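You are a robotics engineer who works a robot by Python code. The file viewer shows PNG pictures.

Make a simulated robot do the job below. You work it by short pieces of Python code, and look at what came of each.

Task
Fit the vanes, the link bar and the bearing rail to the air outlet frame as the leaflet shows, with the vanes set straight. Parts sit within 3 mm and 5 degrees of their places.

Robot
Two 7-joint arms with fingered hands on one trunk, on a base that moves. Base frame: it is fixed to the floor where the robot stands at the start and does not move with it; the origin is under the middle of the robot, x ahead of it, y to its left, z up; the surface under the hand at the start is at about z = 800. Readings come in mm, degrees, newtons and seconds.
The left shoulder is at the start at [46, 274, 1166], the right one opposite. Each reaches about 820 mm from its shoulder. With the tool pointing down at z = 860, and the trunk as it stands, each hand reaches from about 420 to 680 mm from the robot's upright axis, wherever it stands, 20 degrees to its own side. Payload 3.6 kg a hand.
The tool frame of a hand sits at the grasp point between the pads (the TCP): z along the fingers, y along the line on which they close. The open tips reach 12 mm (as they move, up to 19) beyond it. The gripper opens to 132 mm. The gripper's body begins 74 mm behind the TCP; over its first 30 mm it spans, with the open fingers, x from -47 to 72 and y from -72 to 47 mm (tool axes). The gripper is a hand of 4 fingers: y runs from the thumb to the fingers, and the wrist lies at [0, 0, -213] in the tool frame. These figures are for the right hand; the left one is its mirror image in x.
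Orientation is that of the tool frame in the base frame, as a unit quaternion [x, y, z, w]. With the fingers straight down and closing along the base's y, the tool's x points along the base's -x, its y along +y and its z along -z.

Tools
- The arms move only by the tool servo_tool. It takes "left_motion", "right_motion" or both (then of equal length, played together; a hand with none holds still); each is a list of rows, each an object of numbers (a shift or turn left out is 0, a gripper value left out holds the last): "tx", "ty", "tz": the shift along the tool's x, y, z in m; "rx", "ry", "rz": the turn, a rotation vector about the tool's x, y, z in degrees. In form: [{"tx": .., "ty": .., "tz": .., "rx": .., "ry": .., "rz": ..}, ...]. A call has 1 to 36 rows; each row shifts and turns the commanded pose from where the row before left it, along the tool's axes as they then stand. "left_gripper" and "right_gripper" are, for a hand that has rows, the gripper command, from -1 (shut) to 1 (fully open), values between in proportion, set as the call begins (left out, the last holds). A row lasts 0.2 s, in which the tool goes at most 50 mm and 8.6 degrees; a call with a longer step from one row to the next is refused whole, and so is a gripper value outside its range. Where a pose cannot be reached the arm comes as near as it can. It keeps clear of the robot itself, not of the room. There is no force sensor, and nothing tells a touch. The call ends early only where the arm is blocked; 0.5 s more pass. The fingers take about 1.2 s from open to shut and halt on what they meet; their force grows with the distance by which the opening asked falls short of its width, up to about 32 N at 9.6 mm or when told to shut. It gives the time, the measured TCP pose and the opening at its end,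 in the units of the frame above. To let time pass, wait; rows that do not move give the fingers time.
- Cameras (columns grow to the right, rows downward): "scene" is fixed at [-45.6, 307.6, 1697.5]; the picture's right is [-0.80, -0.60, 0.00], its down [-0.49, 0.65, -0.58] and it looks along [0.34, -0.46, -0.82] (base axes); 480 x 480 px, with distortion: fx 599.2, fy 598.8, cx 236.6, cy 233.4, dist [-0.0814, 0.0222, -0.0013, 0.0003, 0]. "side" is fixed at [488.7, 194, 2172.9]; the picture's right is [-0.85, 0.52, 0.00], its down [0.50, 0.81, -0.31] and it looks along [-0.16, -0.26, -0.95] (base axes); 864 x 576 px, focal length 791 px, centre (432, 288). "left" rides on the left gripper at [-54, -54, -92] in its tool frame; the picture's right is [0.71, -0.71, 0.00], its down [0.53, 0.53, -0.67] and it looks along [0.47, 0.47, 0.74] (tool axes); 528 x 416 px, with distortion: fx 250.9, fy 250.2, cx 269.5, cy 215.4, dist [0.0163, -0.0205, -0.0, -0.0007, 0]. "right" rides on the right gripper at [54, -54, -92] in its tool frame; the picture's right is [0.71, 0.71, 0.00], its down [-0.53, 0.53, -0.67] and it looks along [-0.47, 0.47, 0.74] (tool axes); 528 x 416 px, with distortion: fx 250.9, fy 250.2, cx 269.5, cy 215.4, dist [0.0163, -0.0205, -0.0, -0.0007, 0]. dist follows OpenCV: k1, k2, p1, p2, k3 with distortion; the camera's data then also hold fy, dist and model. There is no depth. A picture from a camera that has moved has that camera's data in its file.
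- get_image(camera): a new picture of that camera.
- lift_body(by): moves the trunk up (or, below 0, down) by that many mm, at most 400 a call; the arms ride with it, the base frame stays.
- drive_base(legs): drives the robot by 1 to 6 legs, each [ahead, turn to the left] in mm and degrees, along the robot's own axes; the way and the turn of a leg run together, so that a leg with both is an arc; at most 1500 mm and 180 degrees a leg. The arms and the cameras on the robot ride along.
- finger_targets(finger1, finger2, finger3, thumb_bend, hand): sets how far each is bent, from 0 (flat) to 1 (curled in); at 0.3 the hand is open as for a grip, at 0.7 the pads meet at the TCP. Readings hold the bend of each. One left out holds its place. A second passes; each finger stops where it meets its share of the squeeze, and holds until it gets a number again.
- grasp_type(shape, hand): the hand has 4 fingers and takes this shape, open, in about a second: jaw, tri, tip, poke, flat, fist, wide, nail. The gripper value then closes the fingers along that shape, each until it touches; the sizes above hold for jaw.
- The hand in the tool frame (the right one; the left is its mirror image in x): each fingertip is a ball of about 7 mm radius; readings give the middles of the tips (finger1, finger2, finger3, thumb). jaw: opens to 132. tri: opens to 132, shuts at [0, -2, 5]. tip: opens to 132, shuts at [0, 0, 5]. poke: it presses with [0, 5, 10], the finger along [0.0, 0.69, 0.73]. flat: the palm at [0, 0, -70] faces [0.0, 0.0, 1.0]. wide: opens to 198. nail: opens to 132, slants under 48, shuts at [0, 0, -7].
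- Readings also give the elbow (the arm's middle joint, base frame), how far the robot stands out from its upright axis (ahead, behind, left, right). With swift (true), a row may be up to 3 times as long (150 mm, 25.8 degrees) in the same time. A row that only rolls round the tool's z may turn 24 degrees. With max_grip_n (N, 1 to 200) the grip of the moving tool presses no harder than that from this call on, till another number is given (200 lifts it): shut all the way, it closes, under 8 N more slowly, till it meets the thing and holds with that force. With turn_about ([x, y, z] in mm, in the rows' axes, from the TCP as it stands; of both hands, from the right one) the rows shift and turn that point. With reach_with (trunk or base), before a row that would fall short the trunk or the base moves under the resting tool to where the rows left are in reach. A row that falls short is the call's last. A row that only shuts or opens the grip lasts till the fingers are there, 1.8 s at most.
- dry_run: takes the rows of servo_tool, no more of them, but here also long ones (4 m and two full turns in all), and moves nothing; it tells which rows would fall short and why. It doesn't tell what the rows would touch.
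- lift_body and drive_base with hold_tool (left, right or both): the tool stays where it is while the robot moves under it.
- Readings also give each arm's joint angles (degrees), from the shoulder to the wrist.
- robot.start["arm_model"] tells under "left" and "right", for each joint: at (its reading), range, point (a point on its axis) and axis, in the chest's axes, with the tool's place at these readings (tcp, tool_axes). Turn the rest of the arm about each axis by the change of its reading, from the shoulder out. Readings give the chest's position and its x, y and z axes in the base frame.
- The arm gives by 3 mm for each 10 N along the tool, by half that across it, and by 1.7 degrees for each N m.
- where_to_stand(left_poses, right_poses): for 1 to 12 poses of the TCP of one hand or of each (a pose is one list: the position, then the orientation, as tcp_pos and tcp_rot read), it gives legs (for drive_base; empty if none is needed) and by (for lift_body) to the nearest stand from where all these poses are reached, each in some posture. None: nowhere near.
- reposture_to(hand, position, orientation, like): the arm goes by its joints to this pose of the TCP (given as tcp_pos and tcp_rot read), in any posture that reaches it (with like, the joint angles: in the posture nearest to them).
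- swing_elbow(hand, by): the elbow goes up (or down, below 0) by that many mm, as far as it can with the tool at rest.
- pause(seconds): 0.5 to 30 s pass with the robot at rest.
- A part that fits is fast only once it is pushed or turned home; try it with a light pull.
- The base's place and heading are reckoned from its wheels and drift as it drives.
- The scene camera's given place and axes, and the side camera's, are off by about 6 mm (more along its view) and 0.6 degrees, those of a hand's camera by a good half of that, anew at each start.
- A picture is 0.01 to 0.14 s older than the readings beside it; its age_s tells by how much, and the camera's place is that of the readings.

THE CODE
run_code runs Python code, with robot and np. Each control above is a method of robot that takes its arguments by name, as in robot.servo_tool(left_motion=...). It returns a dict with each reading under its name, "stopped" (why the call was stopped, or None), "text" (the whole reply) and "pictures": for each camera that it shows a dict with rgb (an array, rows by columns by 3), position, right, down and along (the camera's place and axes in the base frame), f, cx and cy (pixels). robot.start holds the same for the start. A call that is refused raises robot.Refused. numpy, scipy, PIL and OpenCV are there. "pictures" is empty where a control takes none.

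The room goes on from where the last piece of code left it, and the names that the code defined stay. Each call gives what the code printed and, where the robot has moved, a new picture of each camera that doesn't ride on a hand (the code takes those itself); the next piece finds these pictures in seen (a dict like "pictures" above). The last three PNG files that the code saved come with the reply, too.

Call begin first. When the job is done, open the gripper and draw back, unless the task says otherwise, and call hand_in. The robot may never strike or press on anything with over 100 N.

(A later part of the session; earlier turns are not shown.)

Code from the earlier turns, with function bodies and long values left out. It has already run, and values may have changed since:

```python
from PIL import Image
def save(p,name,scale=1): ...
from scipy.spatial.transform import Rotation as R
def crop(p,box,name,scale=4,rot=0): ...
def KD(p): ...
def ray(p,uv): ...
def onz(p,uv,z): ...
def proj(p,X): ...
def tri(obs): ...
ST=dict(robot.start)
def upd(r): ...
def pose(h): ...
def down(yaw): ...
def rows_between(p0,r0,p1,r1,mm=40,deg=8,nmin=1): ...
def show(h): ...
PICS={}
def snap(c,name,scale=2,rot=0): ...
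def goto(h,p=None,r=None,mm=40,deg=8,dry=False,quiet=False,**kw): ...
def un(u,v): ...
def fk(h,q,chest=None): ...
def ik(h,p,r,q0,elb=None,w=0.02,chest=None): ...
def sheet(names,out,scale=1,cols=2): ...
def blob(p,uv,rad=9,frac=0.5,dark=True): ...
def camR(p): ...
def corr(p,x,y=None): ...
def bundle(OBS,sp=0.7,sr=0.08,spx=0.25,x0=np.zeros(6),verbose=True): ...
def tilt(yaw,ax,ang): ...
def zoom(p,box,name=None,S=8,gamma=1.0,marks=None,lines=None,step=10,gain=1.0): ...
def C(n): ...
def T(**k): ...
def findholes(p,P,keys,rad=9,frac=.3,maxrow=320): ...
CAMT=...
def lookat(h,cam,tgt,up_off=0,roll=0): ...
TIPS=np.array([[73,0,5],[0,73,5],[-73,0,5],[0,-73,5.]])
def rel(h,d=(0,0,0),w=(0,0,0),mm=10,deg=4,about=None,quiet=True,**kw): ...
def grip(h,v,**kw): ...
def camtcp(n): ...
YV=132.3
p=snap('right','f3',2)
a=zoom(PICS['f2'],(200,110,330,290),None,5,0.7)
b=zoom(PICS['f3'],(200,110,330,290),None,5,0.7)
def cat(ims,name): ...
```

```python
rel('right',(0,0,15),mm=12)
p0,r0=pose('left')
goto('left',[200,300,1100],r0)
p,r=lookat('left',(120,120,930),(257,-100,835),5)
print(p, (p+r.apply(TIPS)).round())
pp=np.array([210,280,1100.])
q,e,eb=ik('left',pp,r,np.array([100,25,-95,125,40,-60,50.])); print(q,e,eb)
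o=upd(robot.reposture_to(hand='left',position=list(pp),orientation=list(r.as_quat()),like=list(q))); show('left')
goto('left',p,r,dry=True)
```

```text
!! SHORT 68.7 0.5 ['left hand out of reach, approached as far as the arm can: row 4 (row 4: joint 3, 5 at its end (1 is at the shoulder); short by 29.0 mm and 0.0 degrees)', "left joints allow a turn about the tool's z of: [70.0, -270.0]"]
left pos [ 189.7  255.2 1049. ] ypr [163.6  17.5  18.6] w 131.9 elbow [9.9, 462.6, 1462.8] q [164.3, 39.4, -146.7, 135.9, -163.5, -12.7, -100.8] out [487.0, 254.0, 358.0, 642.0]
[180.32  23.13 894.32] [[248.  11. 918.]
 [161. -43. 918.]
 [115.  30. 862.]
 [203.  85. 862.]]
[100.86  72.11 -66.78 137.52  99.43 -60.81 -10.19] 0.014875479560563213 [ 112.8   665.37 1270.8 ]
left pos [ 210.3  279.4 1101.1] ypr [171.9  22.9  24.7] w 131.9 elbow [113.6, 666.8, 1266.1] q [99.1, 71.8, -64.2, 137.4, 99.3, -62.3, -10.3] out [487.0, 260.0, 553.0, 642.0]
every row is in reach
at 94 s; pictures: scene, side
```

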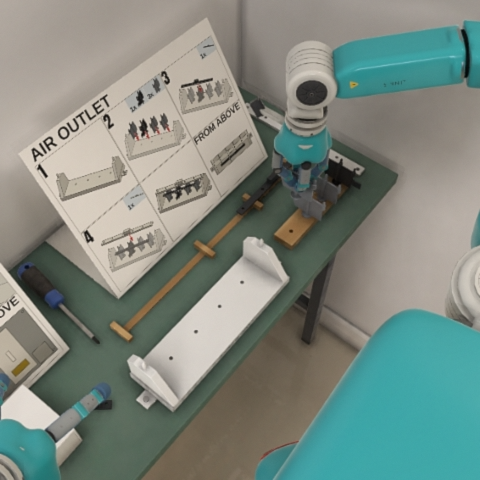

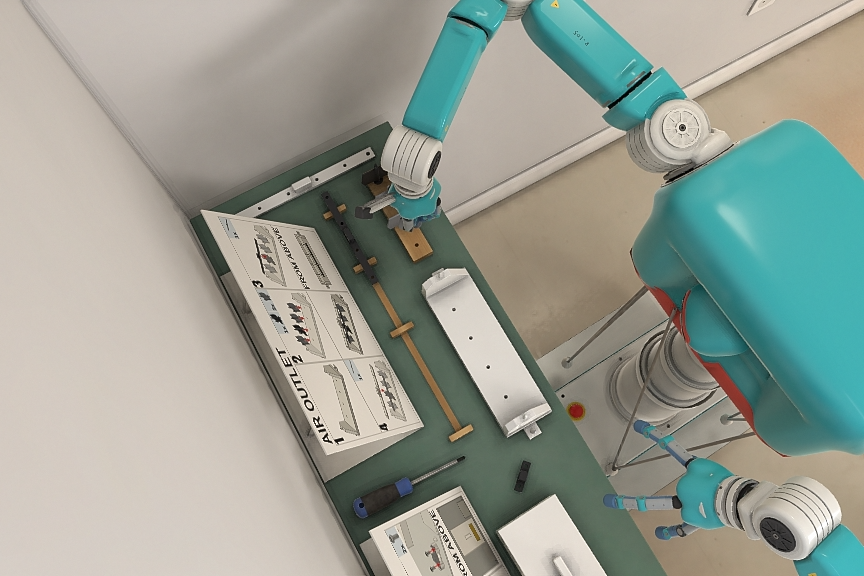

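```python
goto('right',[257,-122.5,960],down(YV),mm=25)
goto('left',[175,40,970],r,quiet=True)
goto('left',[175,25,897],r,mm=20)
goto('right',[257,-122,880],down(YV),mm=15)
snap('right','g1',2); snap('left','g2',2,180)
```

```text
right pos [ 255.7 -123.4  960.5] ypr [132.5   0.1  -0.2] w 5.0 elbow [91.1, -349.3, 1239.6] q [92.7, 80.1, -88.5, 122.7, -80.0, 76.5, 17.3] out [494.0, 260.0, 553.0, 600.0]
left pos [175.1  25.6 898. ] ypr [172.   22.8  24.8] w 131.9 elbow [221.1, 378.6, 1152.8] q [95.5, 10.8, -88.0, 110.7, 53.0, -61.7, 27.9] out [494.0, 261.0, 350.0, 600.0]
right pos [ 257.6 -122.   880.5] ypr [132.4  -0.2   0.2] w 5.0 elbow [108.1, -347.8, 1200.3] q [83.2, 74.7, -92.5, 120.7, -91.0, 68.6, 20.2] out [497.0, 261.0, 350.0, 595.0]
at 101 s; pictures: scene, side, g1.png, g2.png
```

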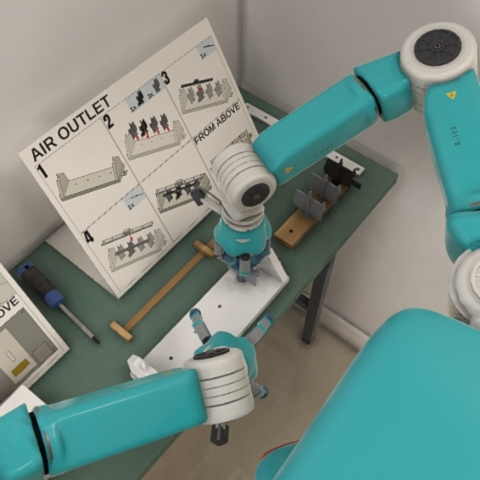

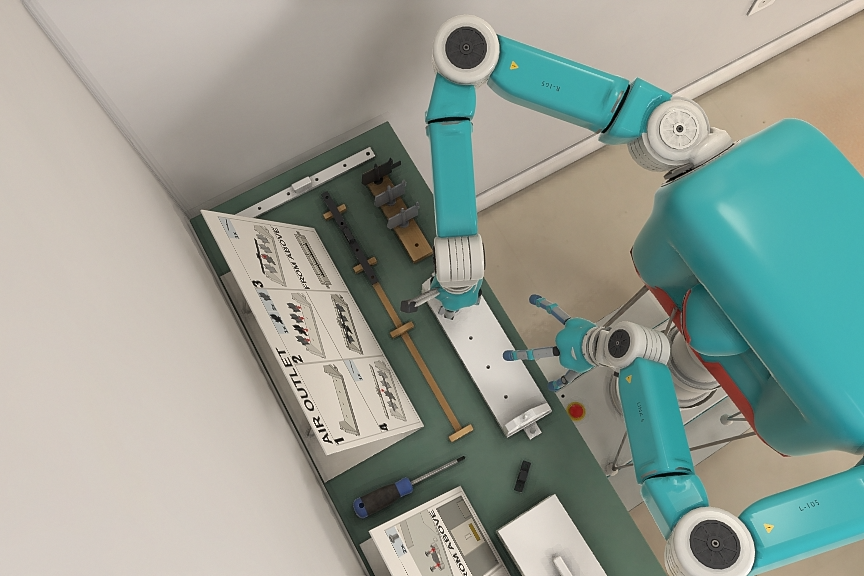

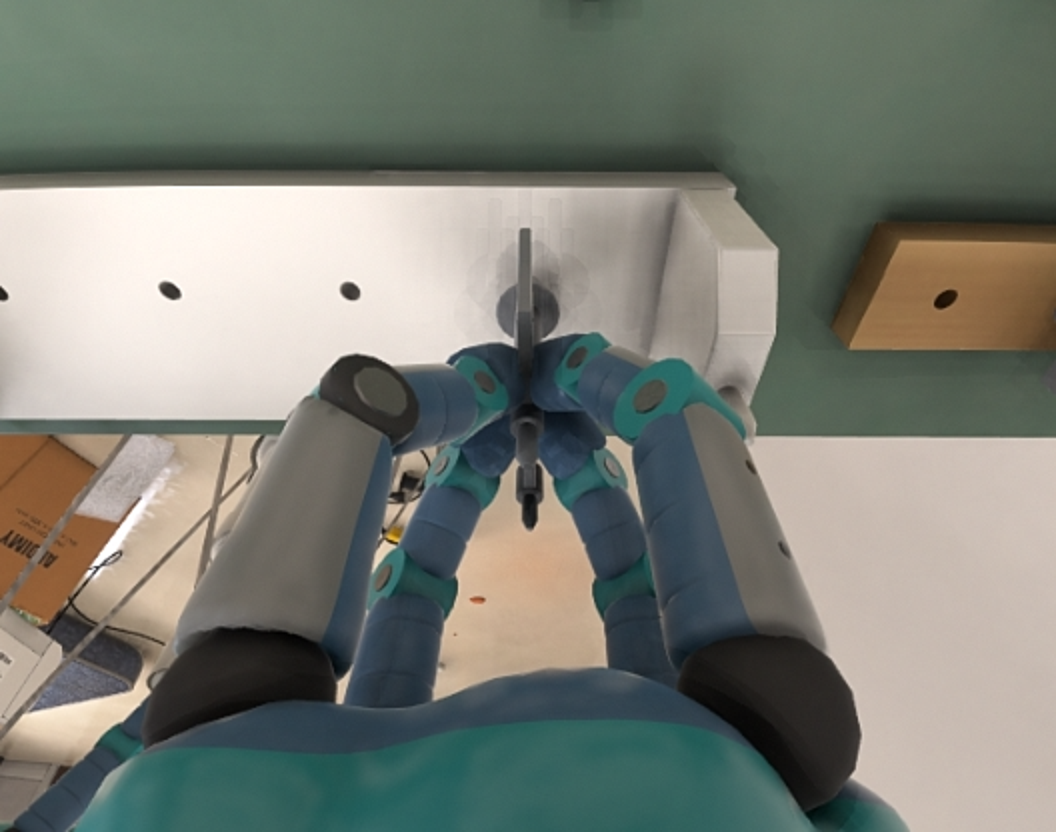

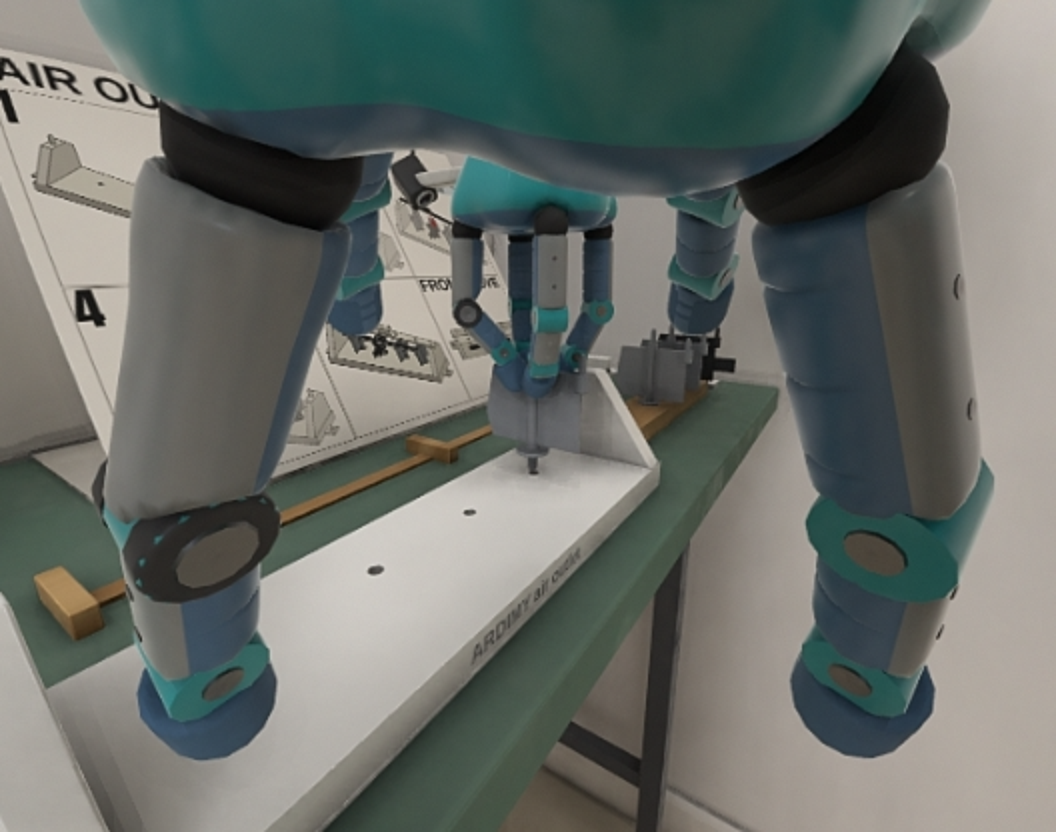

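```python
g1=C('g1')
hs={}
for k,uv in [('H1',(85,145.5)),('H2',(175,145.5))]:
    c,d,con=blob(g1,uv,9,.3); hs[k]=onz(g1,c,814.6); print(k,hs[k])
H3=2*hs['H2']-hs['H1']; print(H3,camtcp('g1')[0])
a=zoom(g1,(215,100,310,290),None,5,0.7,marks=proj(g1,[H3,H3+[0,0,10],H3+[0,0,20],H3+[0,0,50],H3+[0,0,70]]))
b=zoom(PICS['g2'],(225,160,300,245),None,11,0.7).rotate(180)
cat([a,b],'a.png'); print(ST['right_fingertips'],ST['right_bend'])
```

```text
H1 [262.08   0.32 814.6 ]
H2 [259.23 -59.58 814.6 ]
[ 256.37 -119.47  814.6 ] [ 256.96 -119.32  878.13]
[[8.7, -0.3, 4.4], [0.0, 8.9, 5.2], [-7.7, 0.9, 4.9], [0.1, -7.1, 4.3]] [0.69, 0.69, 0.7, 0.68]
at 101 s; pictures: a.png
```

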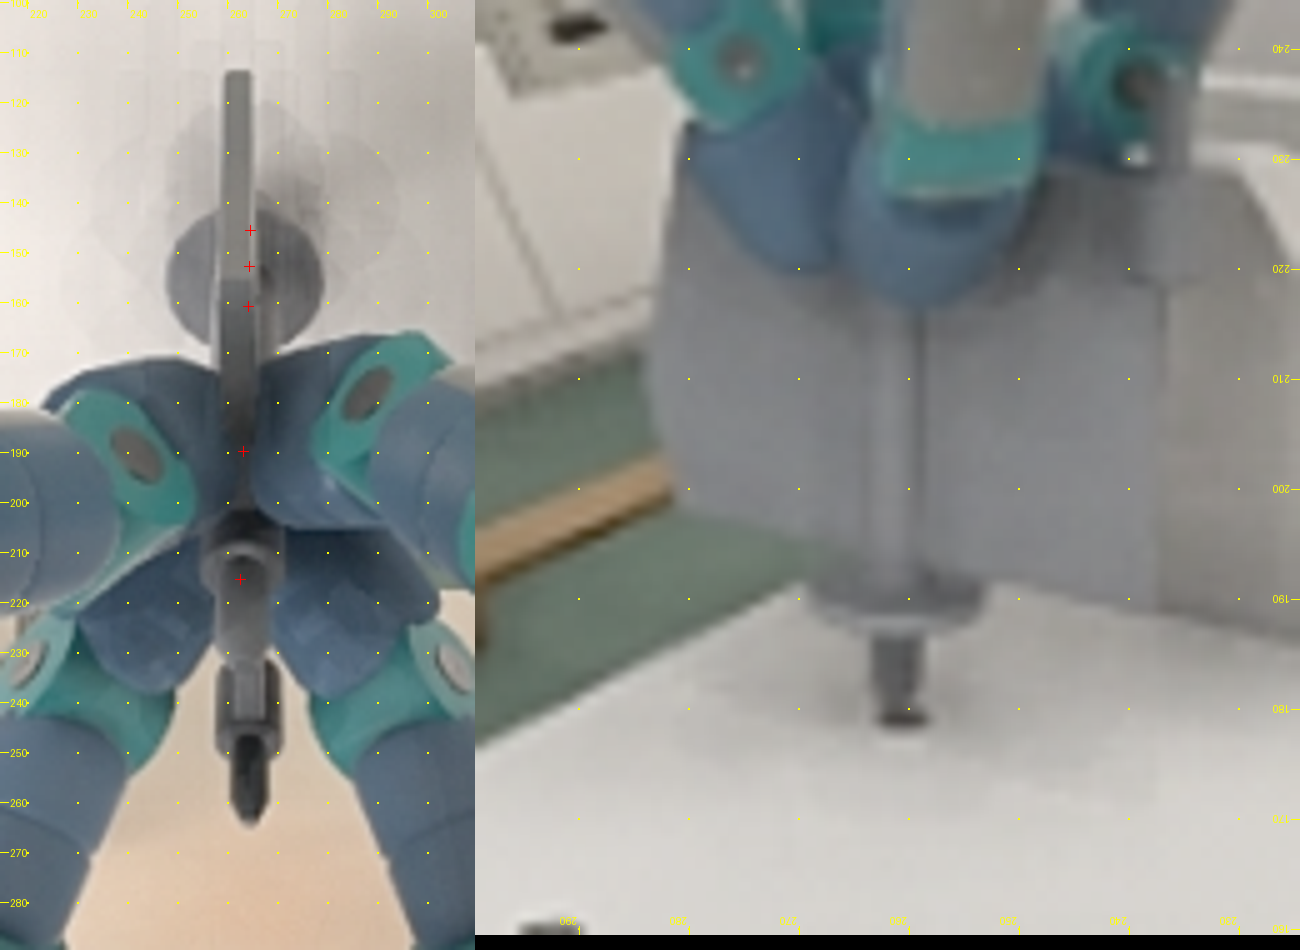

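```python
rel('right',(-0.3,0,-9),mm=3)
snap('right','g3',2); snap('left','g4',2,180); g=C('g3'); print(camtcp('g3')[0])
c,d,con=blob(g,proj(g,hs['H2'])[0],9,.3); H3=onz(g,c,814.6)+[-2.9,-60,0]
a=zoom(g,(215,100,310,290),None,5,0.7,marks=proj(g,[H3,H3+[0,0,10],H3+[0,0,20],H3+[0,0,50],H3+[0,0,70]]))
b=zoom(PICS['g4'],(225,160,300,245),None,11,0.7).rotate(180)
cat([a,b],'a.png')
import os
def only(*names):
    for n in names: Image.open(n).save(n)
```

```text
[ 256.73 -120.81  870.14]
at 102 s; pictures: scene, side, g3.png, g4.png, a.png
```

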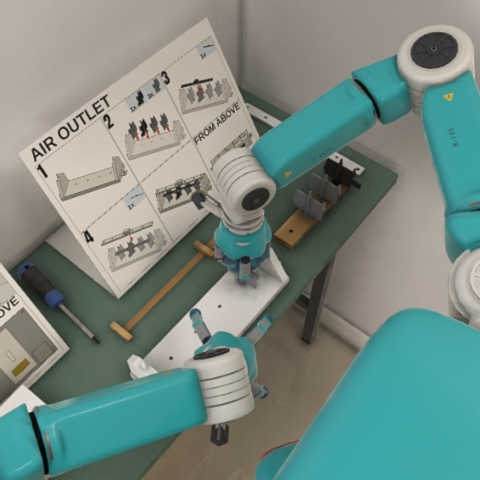

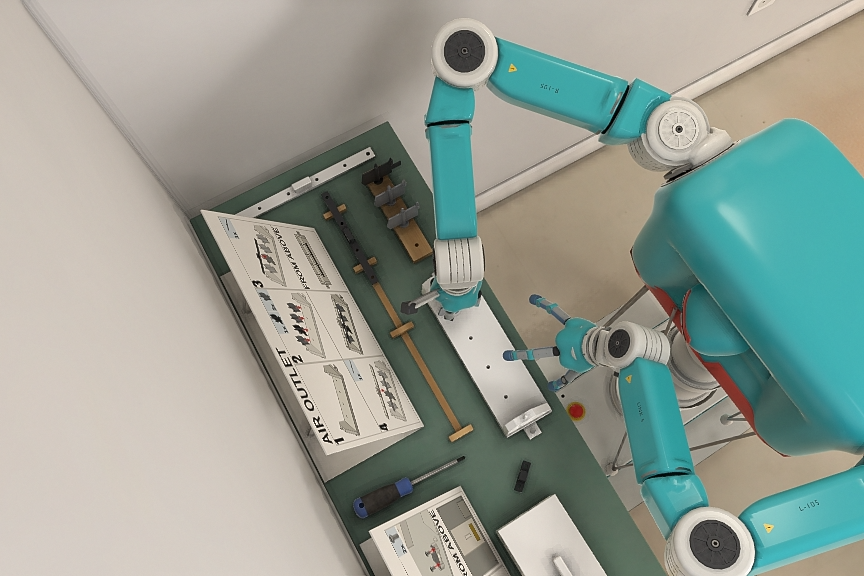

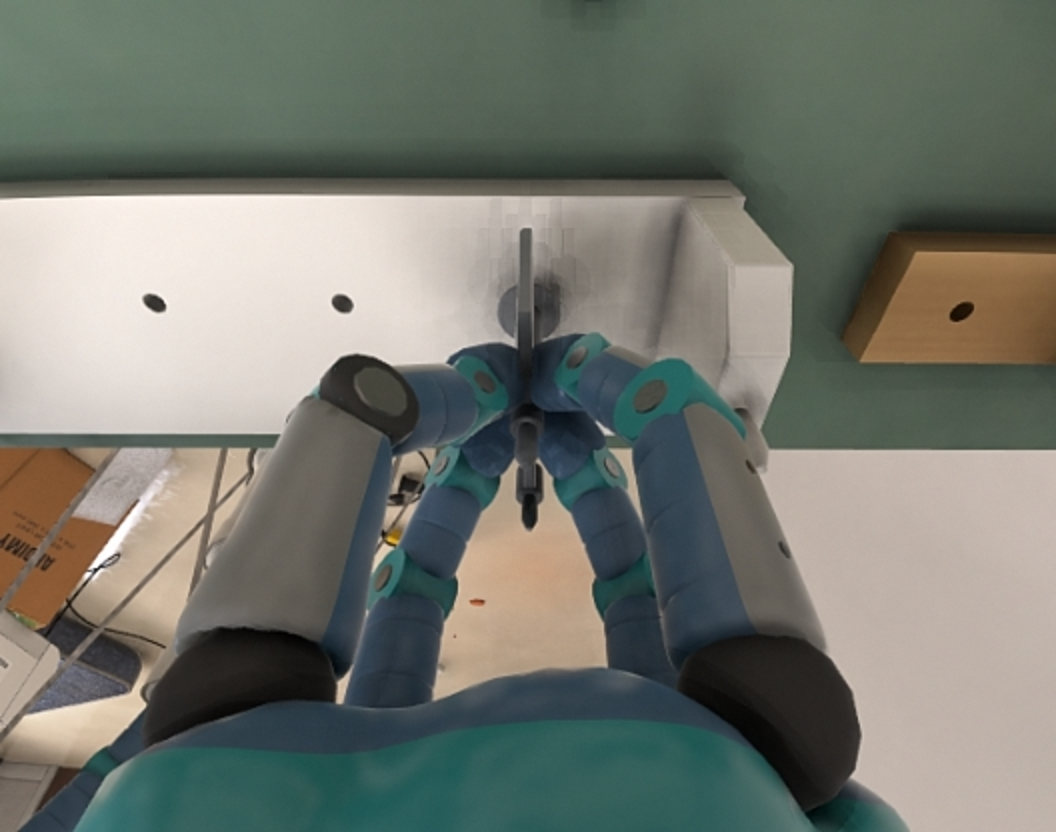

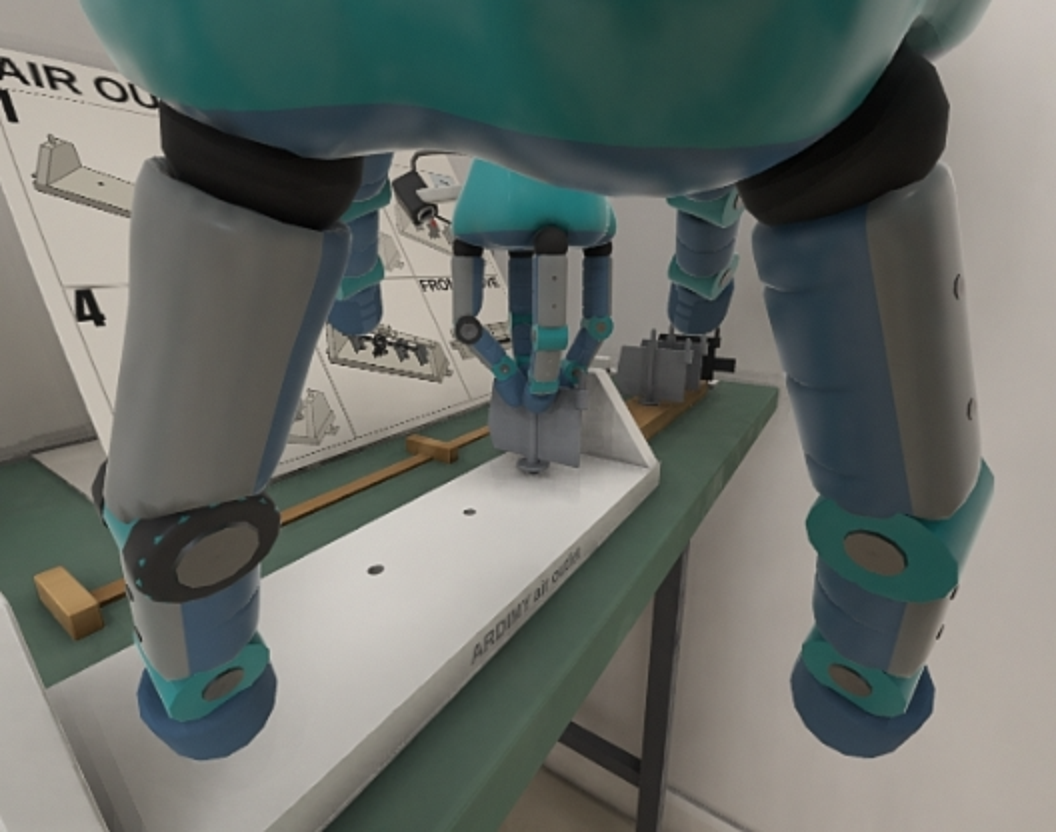

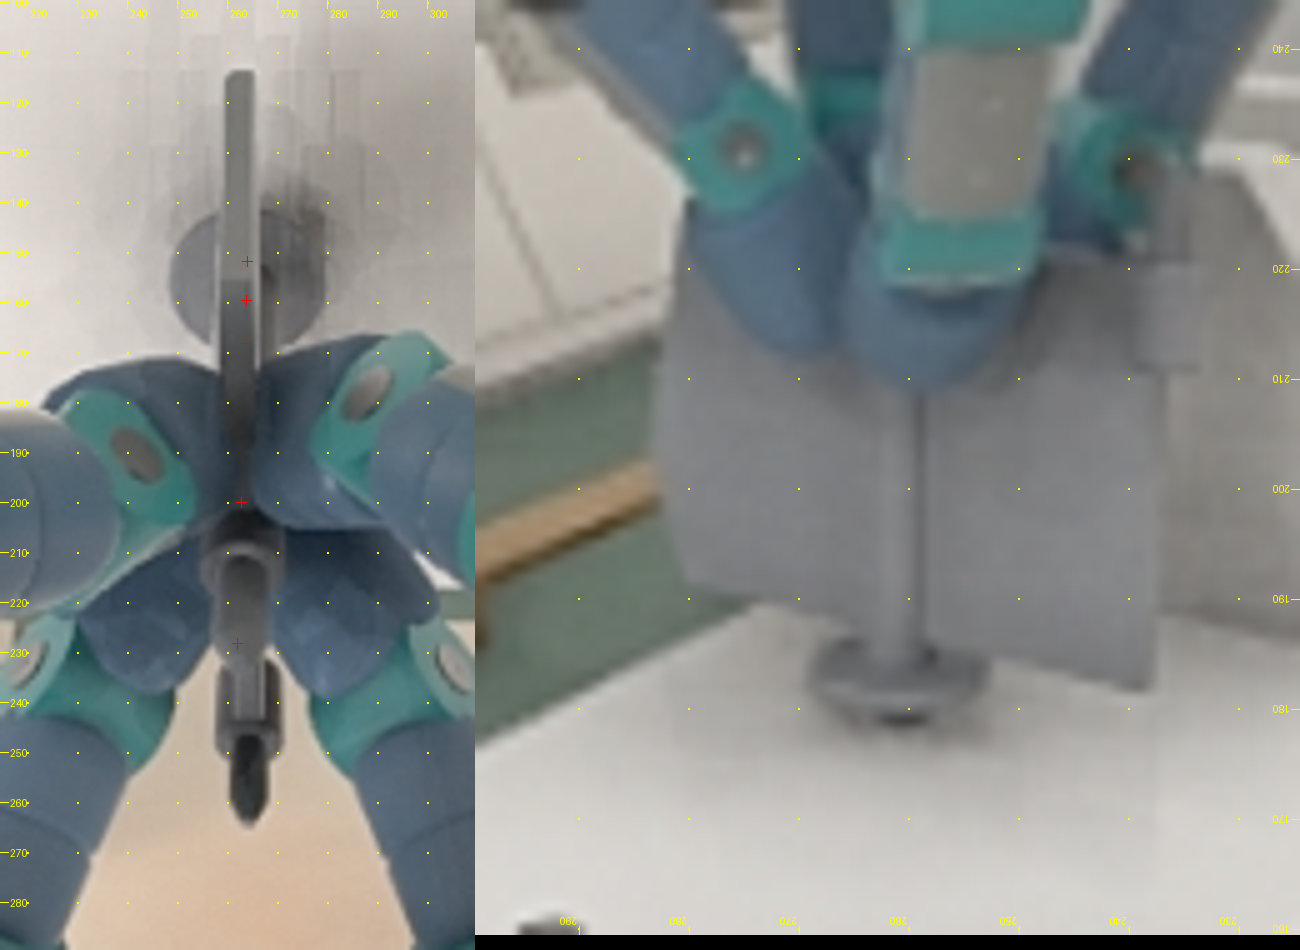

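```python
def snap(c,name,scale=0,rot=0):
    p=robot.get_image(camera=c)['pictures'][c]; PICS[name]=p; p['hand']=c
    if c in('left','right'): p['tcp']=pose(c)
    if scale:
        im=Image.fromarray(p['rgb']); im=im.resize((int(im.width*scale),int(im.height*scale)),Image.BICUBIC)
        if rot: im=im.rotate(rot,expand=True)
        im.save(name+'.png')
    return p
rel('right',(0.2,0.2,-4.2),mm=2)
snap('right','g5'); snap('left','g6')
grip('right',-0.75); grip('right',-0.45)
snap('right','g7'); snap('left','g8')
rel('right',(0,0,45),mm=10,quiet=False)
snap('right','g9',2); snap('left','g10')
cat([zoom(PICS[n],(215,100,310,290),None,5,0.7) for n in ['g5','g7','g9']],'a.png')
cat([zoom(PICS[n],(225,160,300,245),None,6,0.7).rotate(180) for n in ['g6','g8','g10']],'b.png')
```

```text
width 16.1 tips [[14.5, 0.6, 4.6], [0.7, 13.5, 5.2], [-13.8, -0.7, 5.6], [0.4, -14.1, 4.8]] bend [0.65, 0.66, 0.65, 0.65]
width 36.9 tips [[23.5, 0.7, 5.3], [-0.2, 24.6, 5.3], [-25.2, 0.0, 4.8], [0.0, -25.2, 4.8]] bend [0.59, 0.59, 0.59, 0.59]
right pos [ 257.9 -121.2  910.8] ypr [132.5  -0.1   0. ] w 36.9 elbow [101.7, -350.2, 1219.2] q [86.3, 76.4, -91.2, 121.6, -87.2, 71.2, 19.2] out [497.0, 261.0, 350.0, 596.0]
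at 107 s; pictures: scene, side, g9.png, a.png, b.png
```

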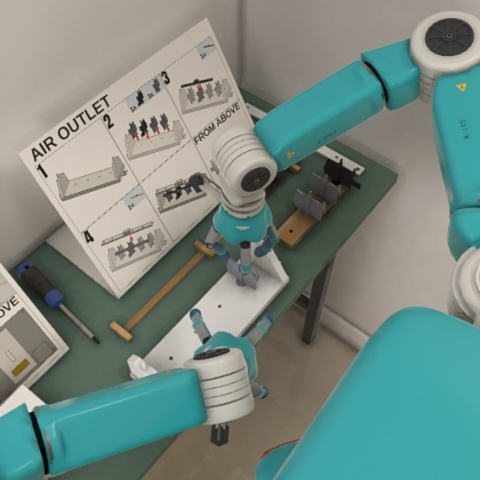

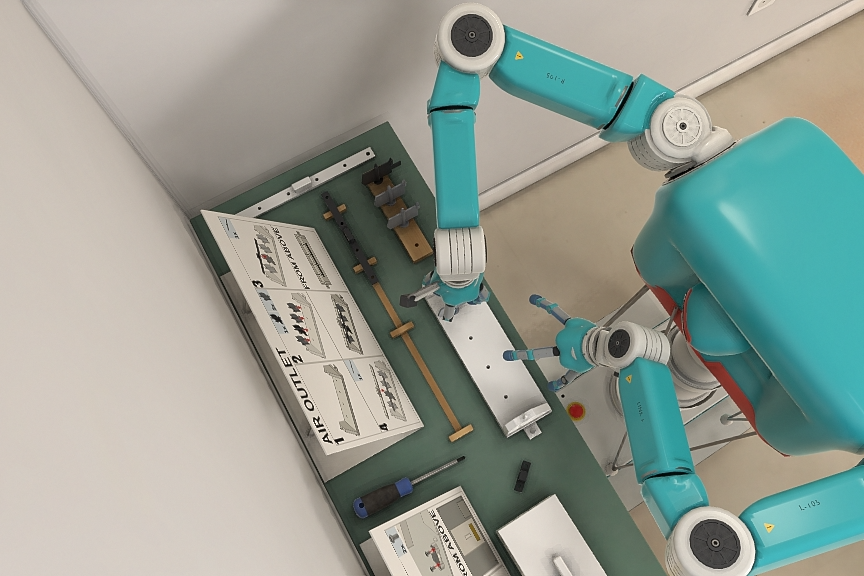

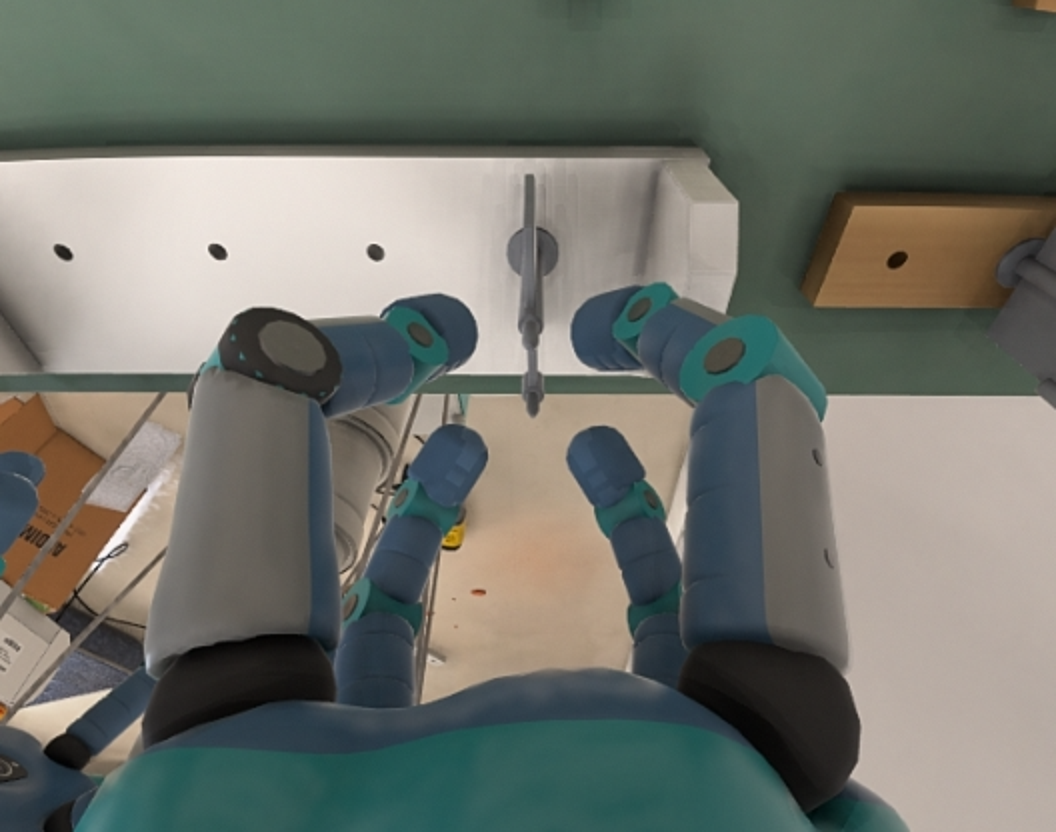

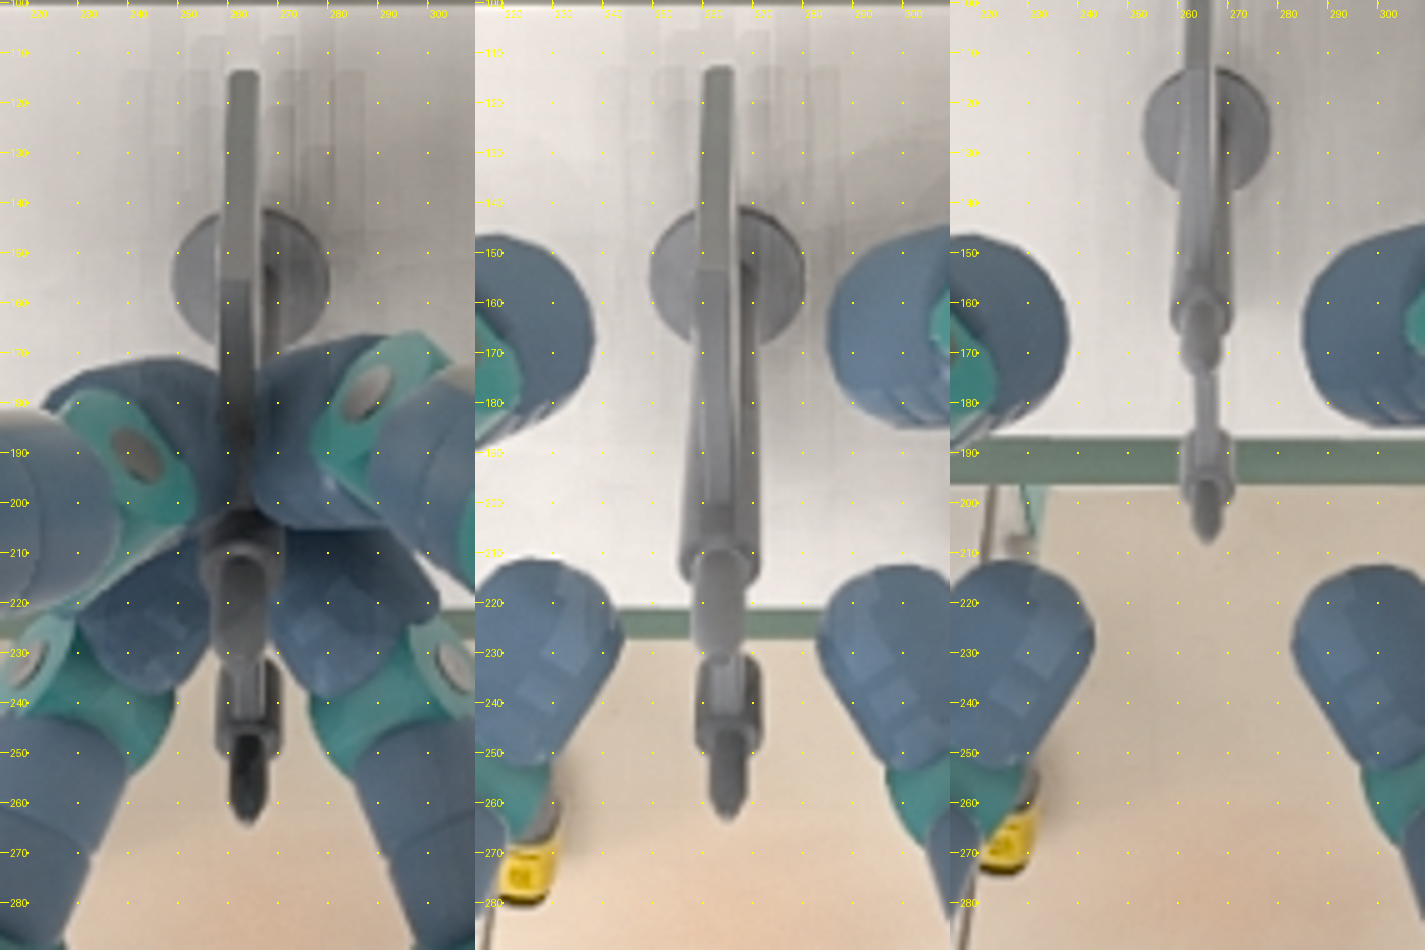

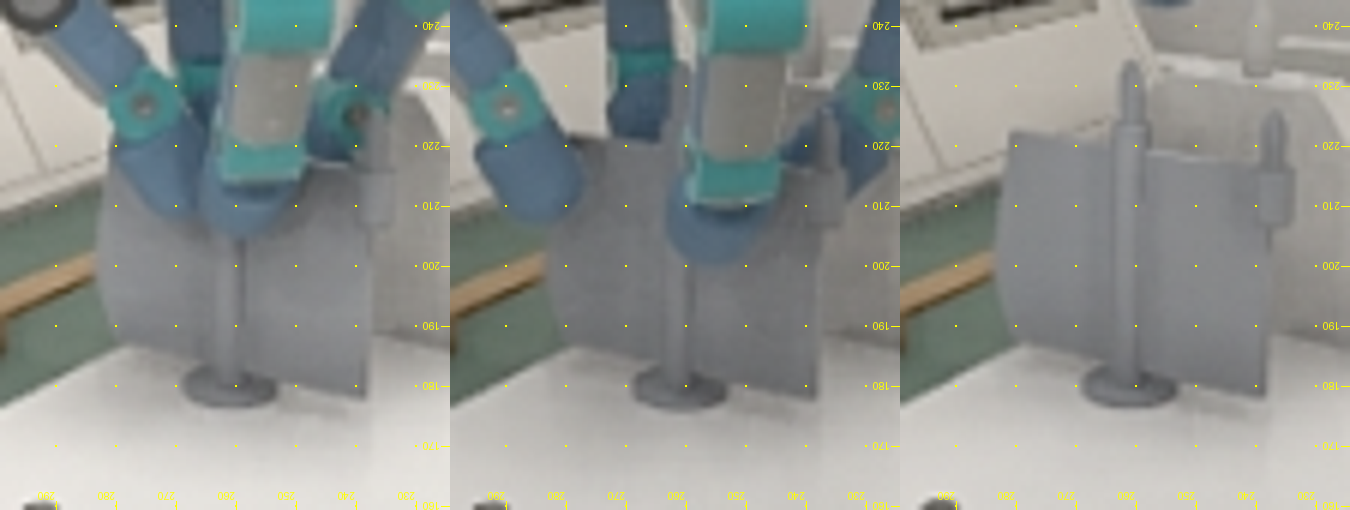

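```python
for n,uv,dz in [('f2',(261.7,161),-40),('f3',(262.8,163),-40),('f5',(263,164),-40),('g5',(264.6,155.5),-49),('g7',(265.3,154.8),-49)]:
    t=camtcp(n)[0]; print(n,t,onz(C(n),uv,t[2]+dz)-t)
def hover(xy,name):
    p0,_=pose('right')
    if p0[2]<920: rel('right',(0,0,925-p0[2]),mm=15)
    goto('right',[xy[0],xy[1],925],down(YV),quiet=True,mm=30)
    goto('right',[xy[0],xy[1],897],down(YV),mm=15)
    snap('right',name); g=C(name); t=camtcp(name)[0]; print('camtcp',t)
    zoom(g,(215,70,315,240),'a.png',6,0.6,marks=proj(g,[[t[0],t[1],z] for z in (816.5,869,881)]))
hover((246.5,-311),'h1')
```

```text
f2 [ 247.42 -261.72  856.52] [  1.34   1.18 -40.  ]
f3 [ 247.33 -261.68  856.71] [ -0.04   0.64 -40.  ]
f5 [ 248.83 -262.6   947.04] [ -0.86   0.39 -40.  ]
g5 [ 257.52 -120.06  866.67] [ -0.    -0.61 -49.  ]
g7 [ 257.53 -119.91  866.76] [  0.47  -1.05 -49.  ]
right pos [ 247.8 -311.1  896.3] ypr [132.5   0.3   0. ] w 36.9 elbow [-6.9, -399.1, 1221.3] q [75.0, 97.7, -90.9, 109.8, -83.1, 66.4, -16.5] out [485.0, 261.0, 350.0, 646.0]
camtcp [ 247.21 -311.09  897.21]
at 110 s; pictures: scene, side, a.png
```

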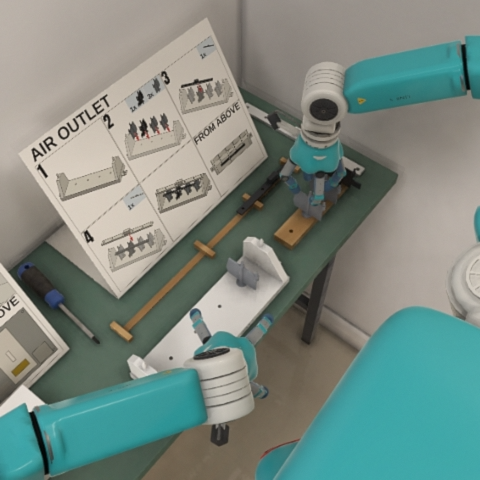

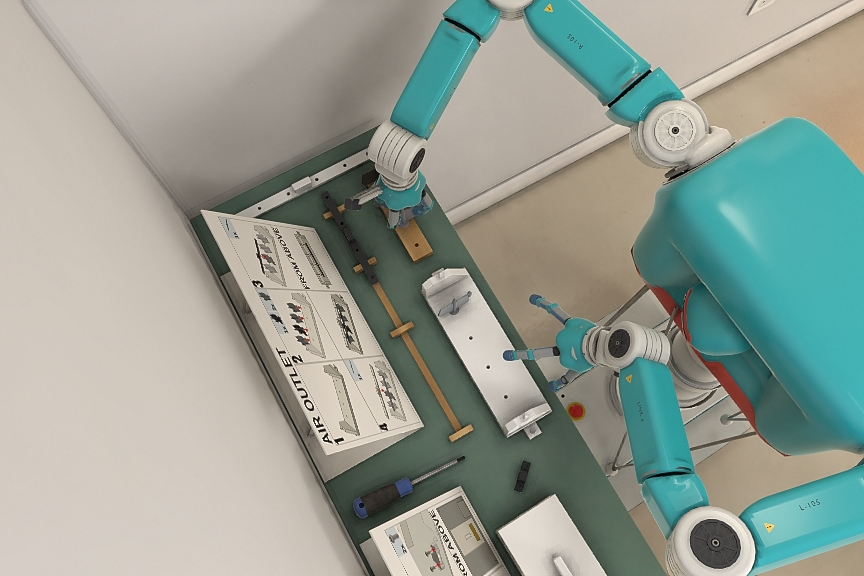

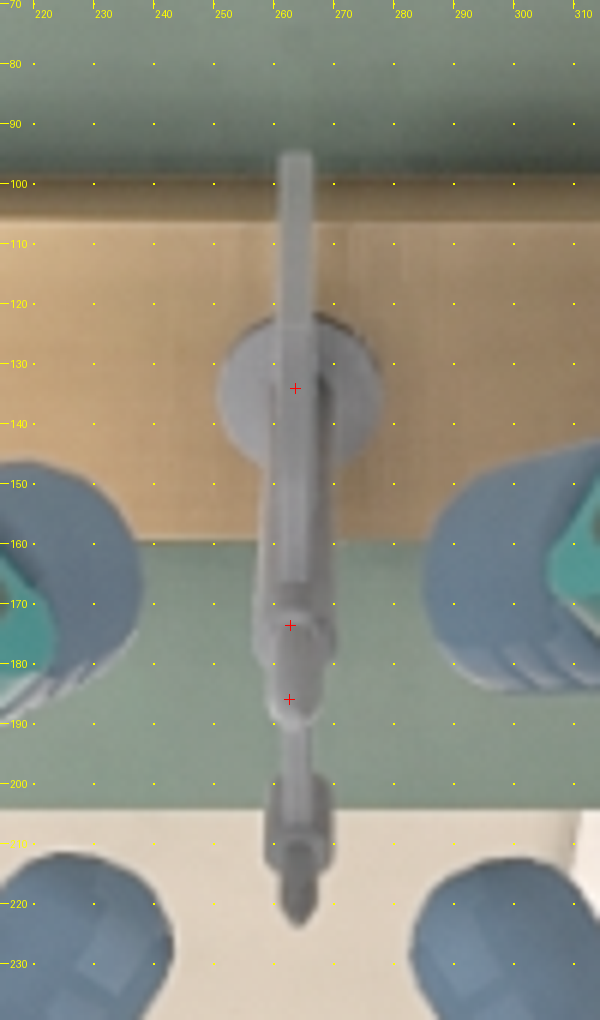

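```python
def take(name,uvc,uvt,z=850,F=12):
    g=C(name); t=camtcp(name)[0]
    X=0.5*(onz(g,uvc,816.5)+onz(g,uvt,881)); d=X-t; print('offset',d[:2])
    rel('right',(d[0]+0.3,d[1],z-t[2]),mm=8)
    snap('right',name+'a'); print(camtcp(name+'a')[0])
    grip('right',-1,max_grip_n=F); snap('right',name+'b')
    rel('right',(0,0,15),mm=5); snap('right',name+'c')
    rel('right',(0,0,960-z-15),mm=20); snap('right',name+'d')
    cat([zoom(PICS[name+k],(230,110,300,305),None,5,0.6) for k in 'abcd'],'a.png')
    print(ST['clock'])
take('h1',(264.3,135),(263.3,188.5))
```

```text
offset [-1.09 -0.3 ]
[ 247.66 -310.5   849.09]
width 5.9 tips [[7.8, -0.1, 6.0], [0.4, 8.6, 4.2], [-7.9, -0.1, 4.6], [-0.1, -9.2, 3.4]] bend [0.69, 0.7, 0.69, 0.68]
116.3
at 116 s; pictures: scene, side, a.png
```

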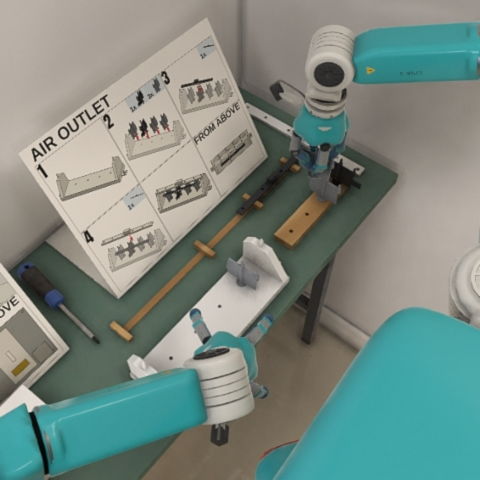

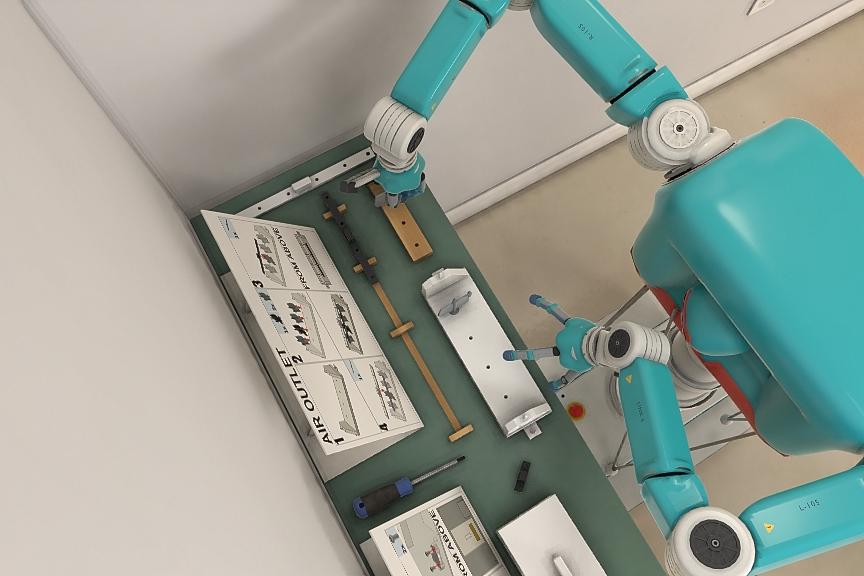

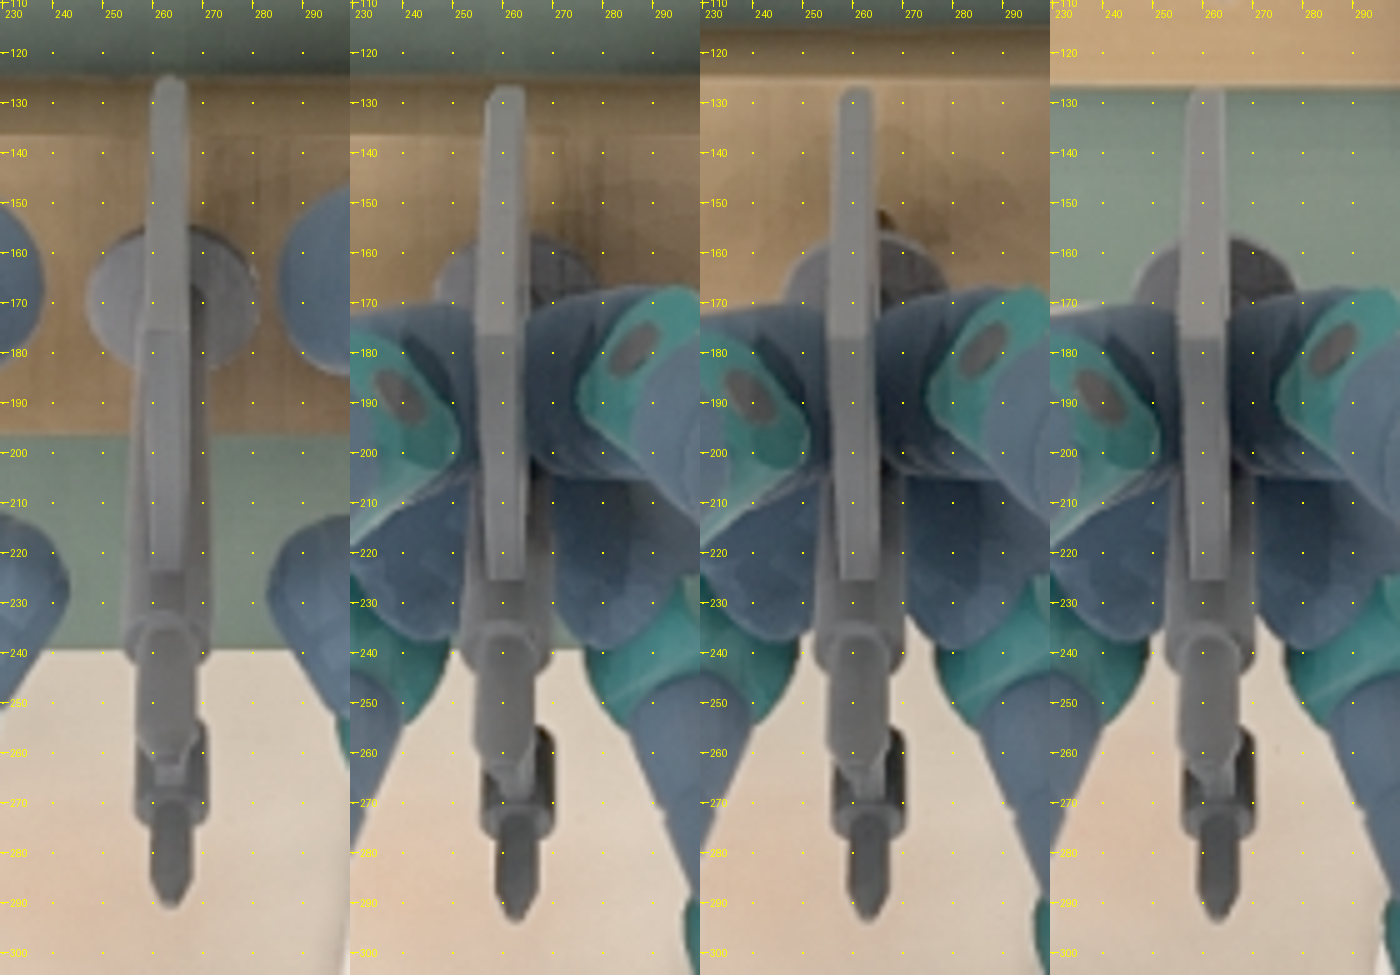

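```python
HP={'H0':np.array([265.1,60.2,814.6]),'H1':np.array([262.2,0.2,814.6]),'H2':np.array([259.3,-59.7,814.6]),'H3':np.array([256.4,-119.7,814.6])}
def shift_from_holes(g,keys):
    ds=[]
    for k in keys:
        uv=proj(g,HP[k])[0]
        if 10<uv[0]<518 and 10<uv[1]<300:
            c,d,con=blob(g,uv,10,.3); ds.append(onz(g,c,814.6)-HP[k])
    print('hole shifts',np.array(ds)[:,:2].tolist().__repr__()[:0],np.array(ds)[:,:2].round(2).tolist()); return np.mean(ds,0)
def check(name,key,others,zs=(0,10,20)):
    snap('right',name); snap('left',name+'L'); g=C(name); t=camtcp(name)[0]
    H=HP[key]+shift_from_holes(g,others); print('hole - tcp',H-t,'clock',ST['clock'])
    a=zoom(g,(225,110,305,305),None,5,0.6,marks=proj(g,[H+[0,0,z] for z in zs]))
    u,v=proj(PICS[name+'L'],HP[key])[0].astype(int)
    b=zoom(PICS[name+'L'],(u-38,v-20,u+38,v+68),None,11,0.7).rotate(180)
    cat([a,b],'a.png')
rel('left',(-3,55,0),mm=30)
goto('right',[259.5,-60.5,960],down(YV),mm=30,quiet=True)
snap('right','h1e')
goto('right',[259.5,-60.5,872],down(YV),mm=15)
check('h2','H2',['H1','H0'])
cat([zoom(PICS[k],(230,110,300,305),None,4,0.6) for k in ['h1d','h1e','h2']],'b.png')
```

```text
right pos [261.5 -60.  870.4] ypr [132.1  -0.1   0. ] w 6.2 elbow [151.5, -308.6, 1188.3] q [84.6, 64.0, -92.6, 119.2, -92.7, 69.0, 30.1] out [499.0, 261.0, 346.0, 555.0]
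hole shifts  [[-0.73, -0.37], [-0.75, -0.55]]
hole - tcp [ -0.44  -2.03 -55.1 ] clock 121.3
at 121 s; pictures: scene, side, a.png, b.png
```

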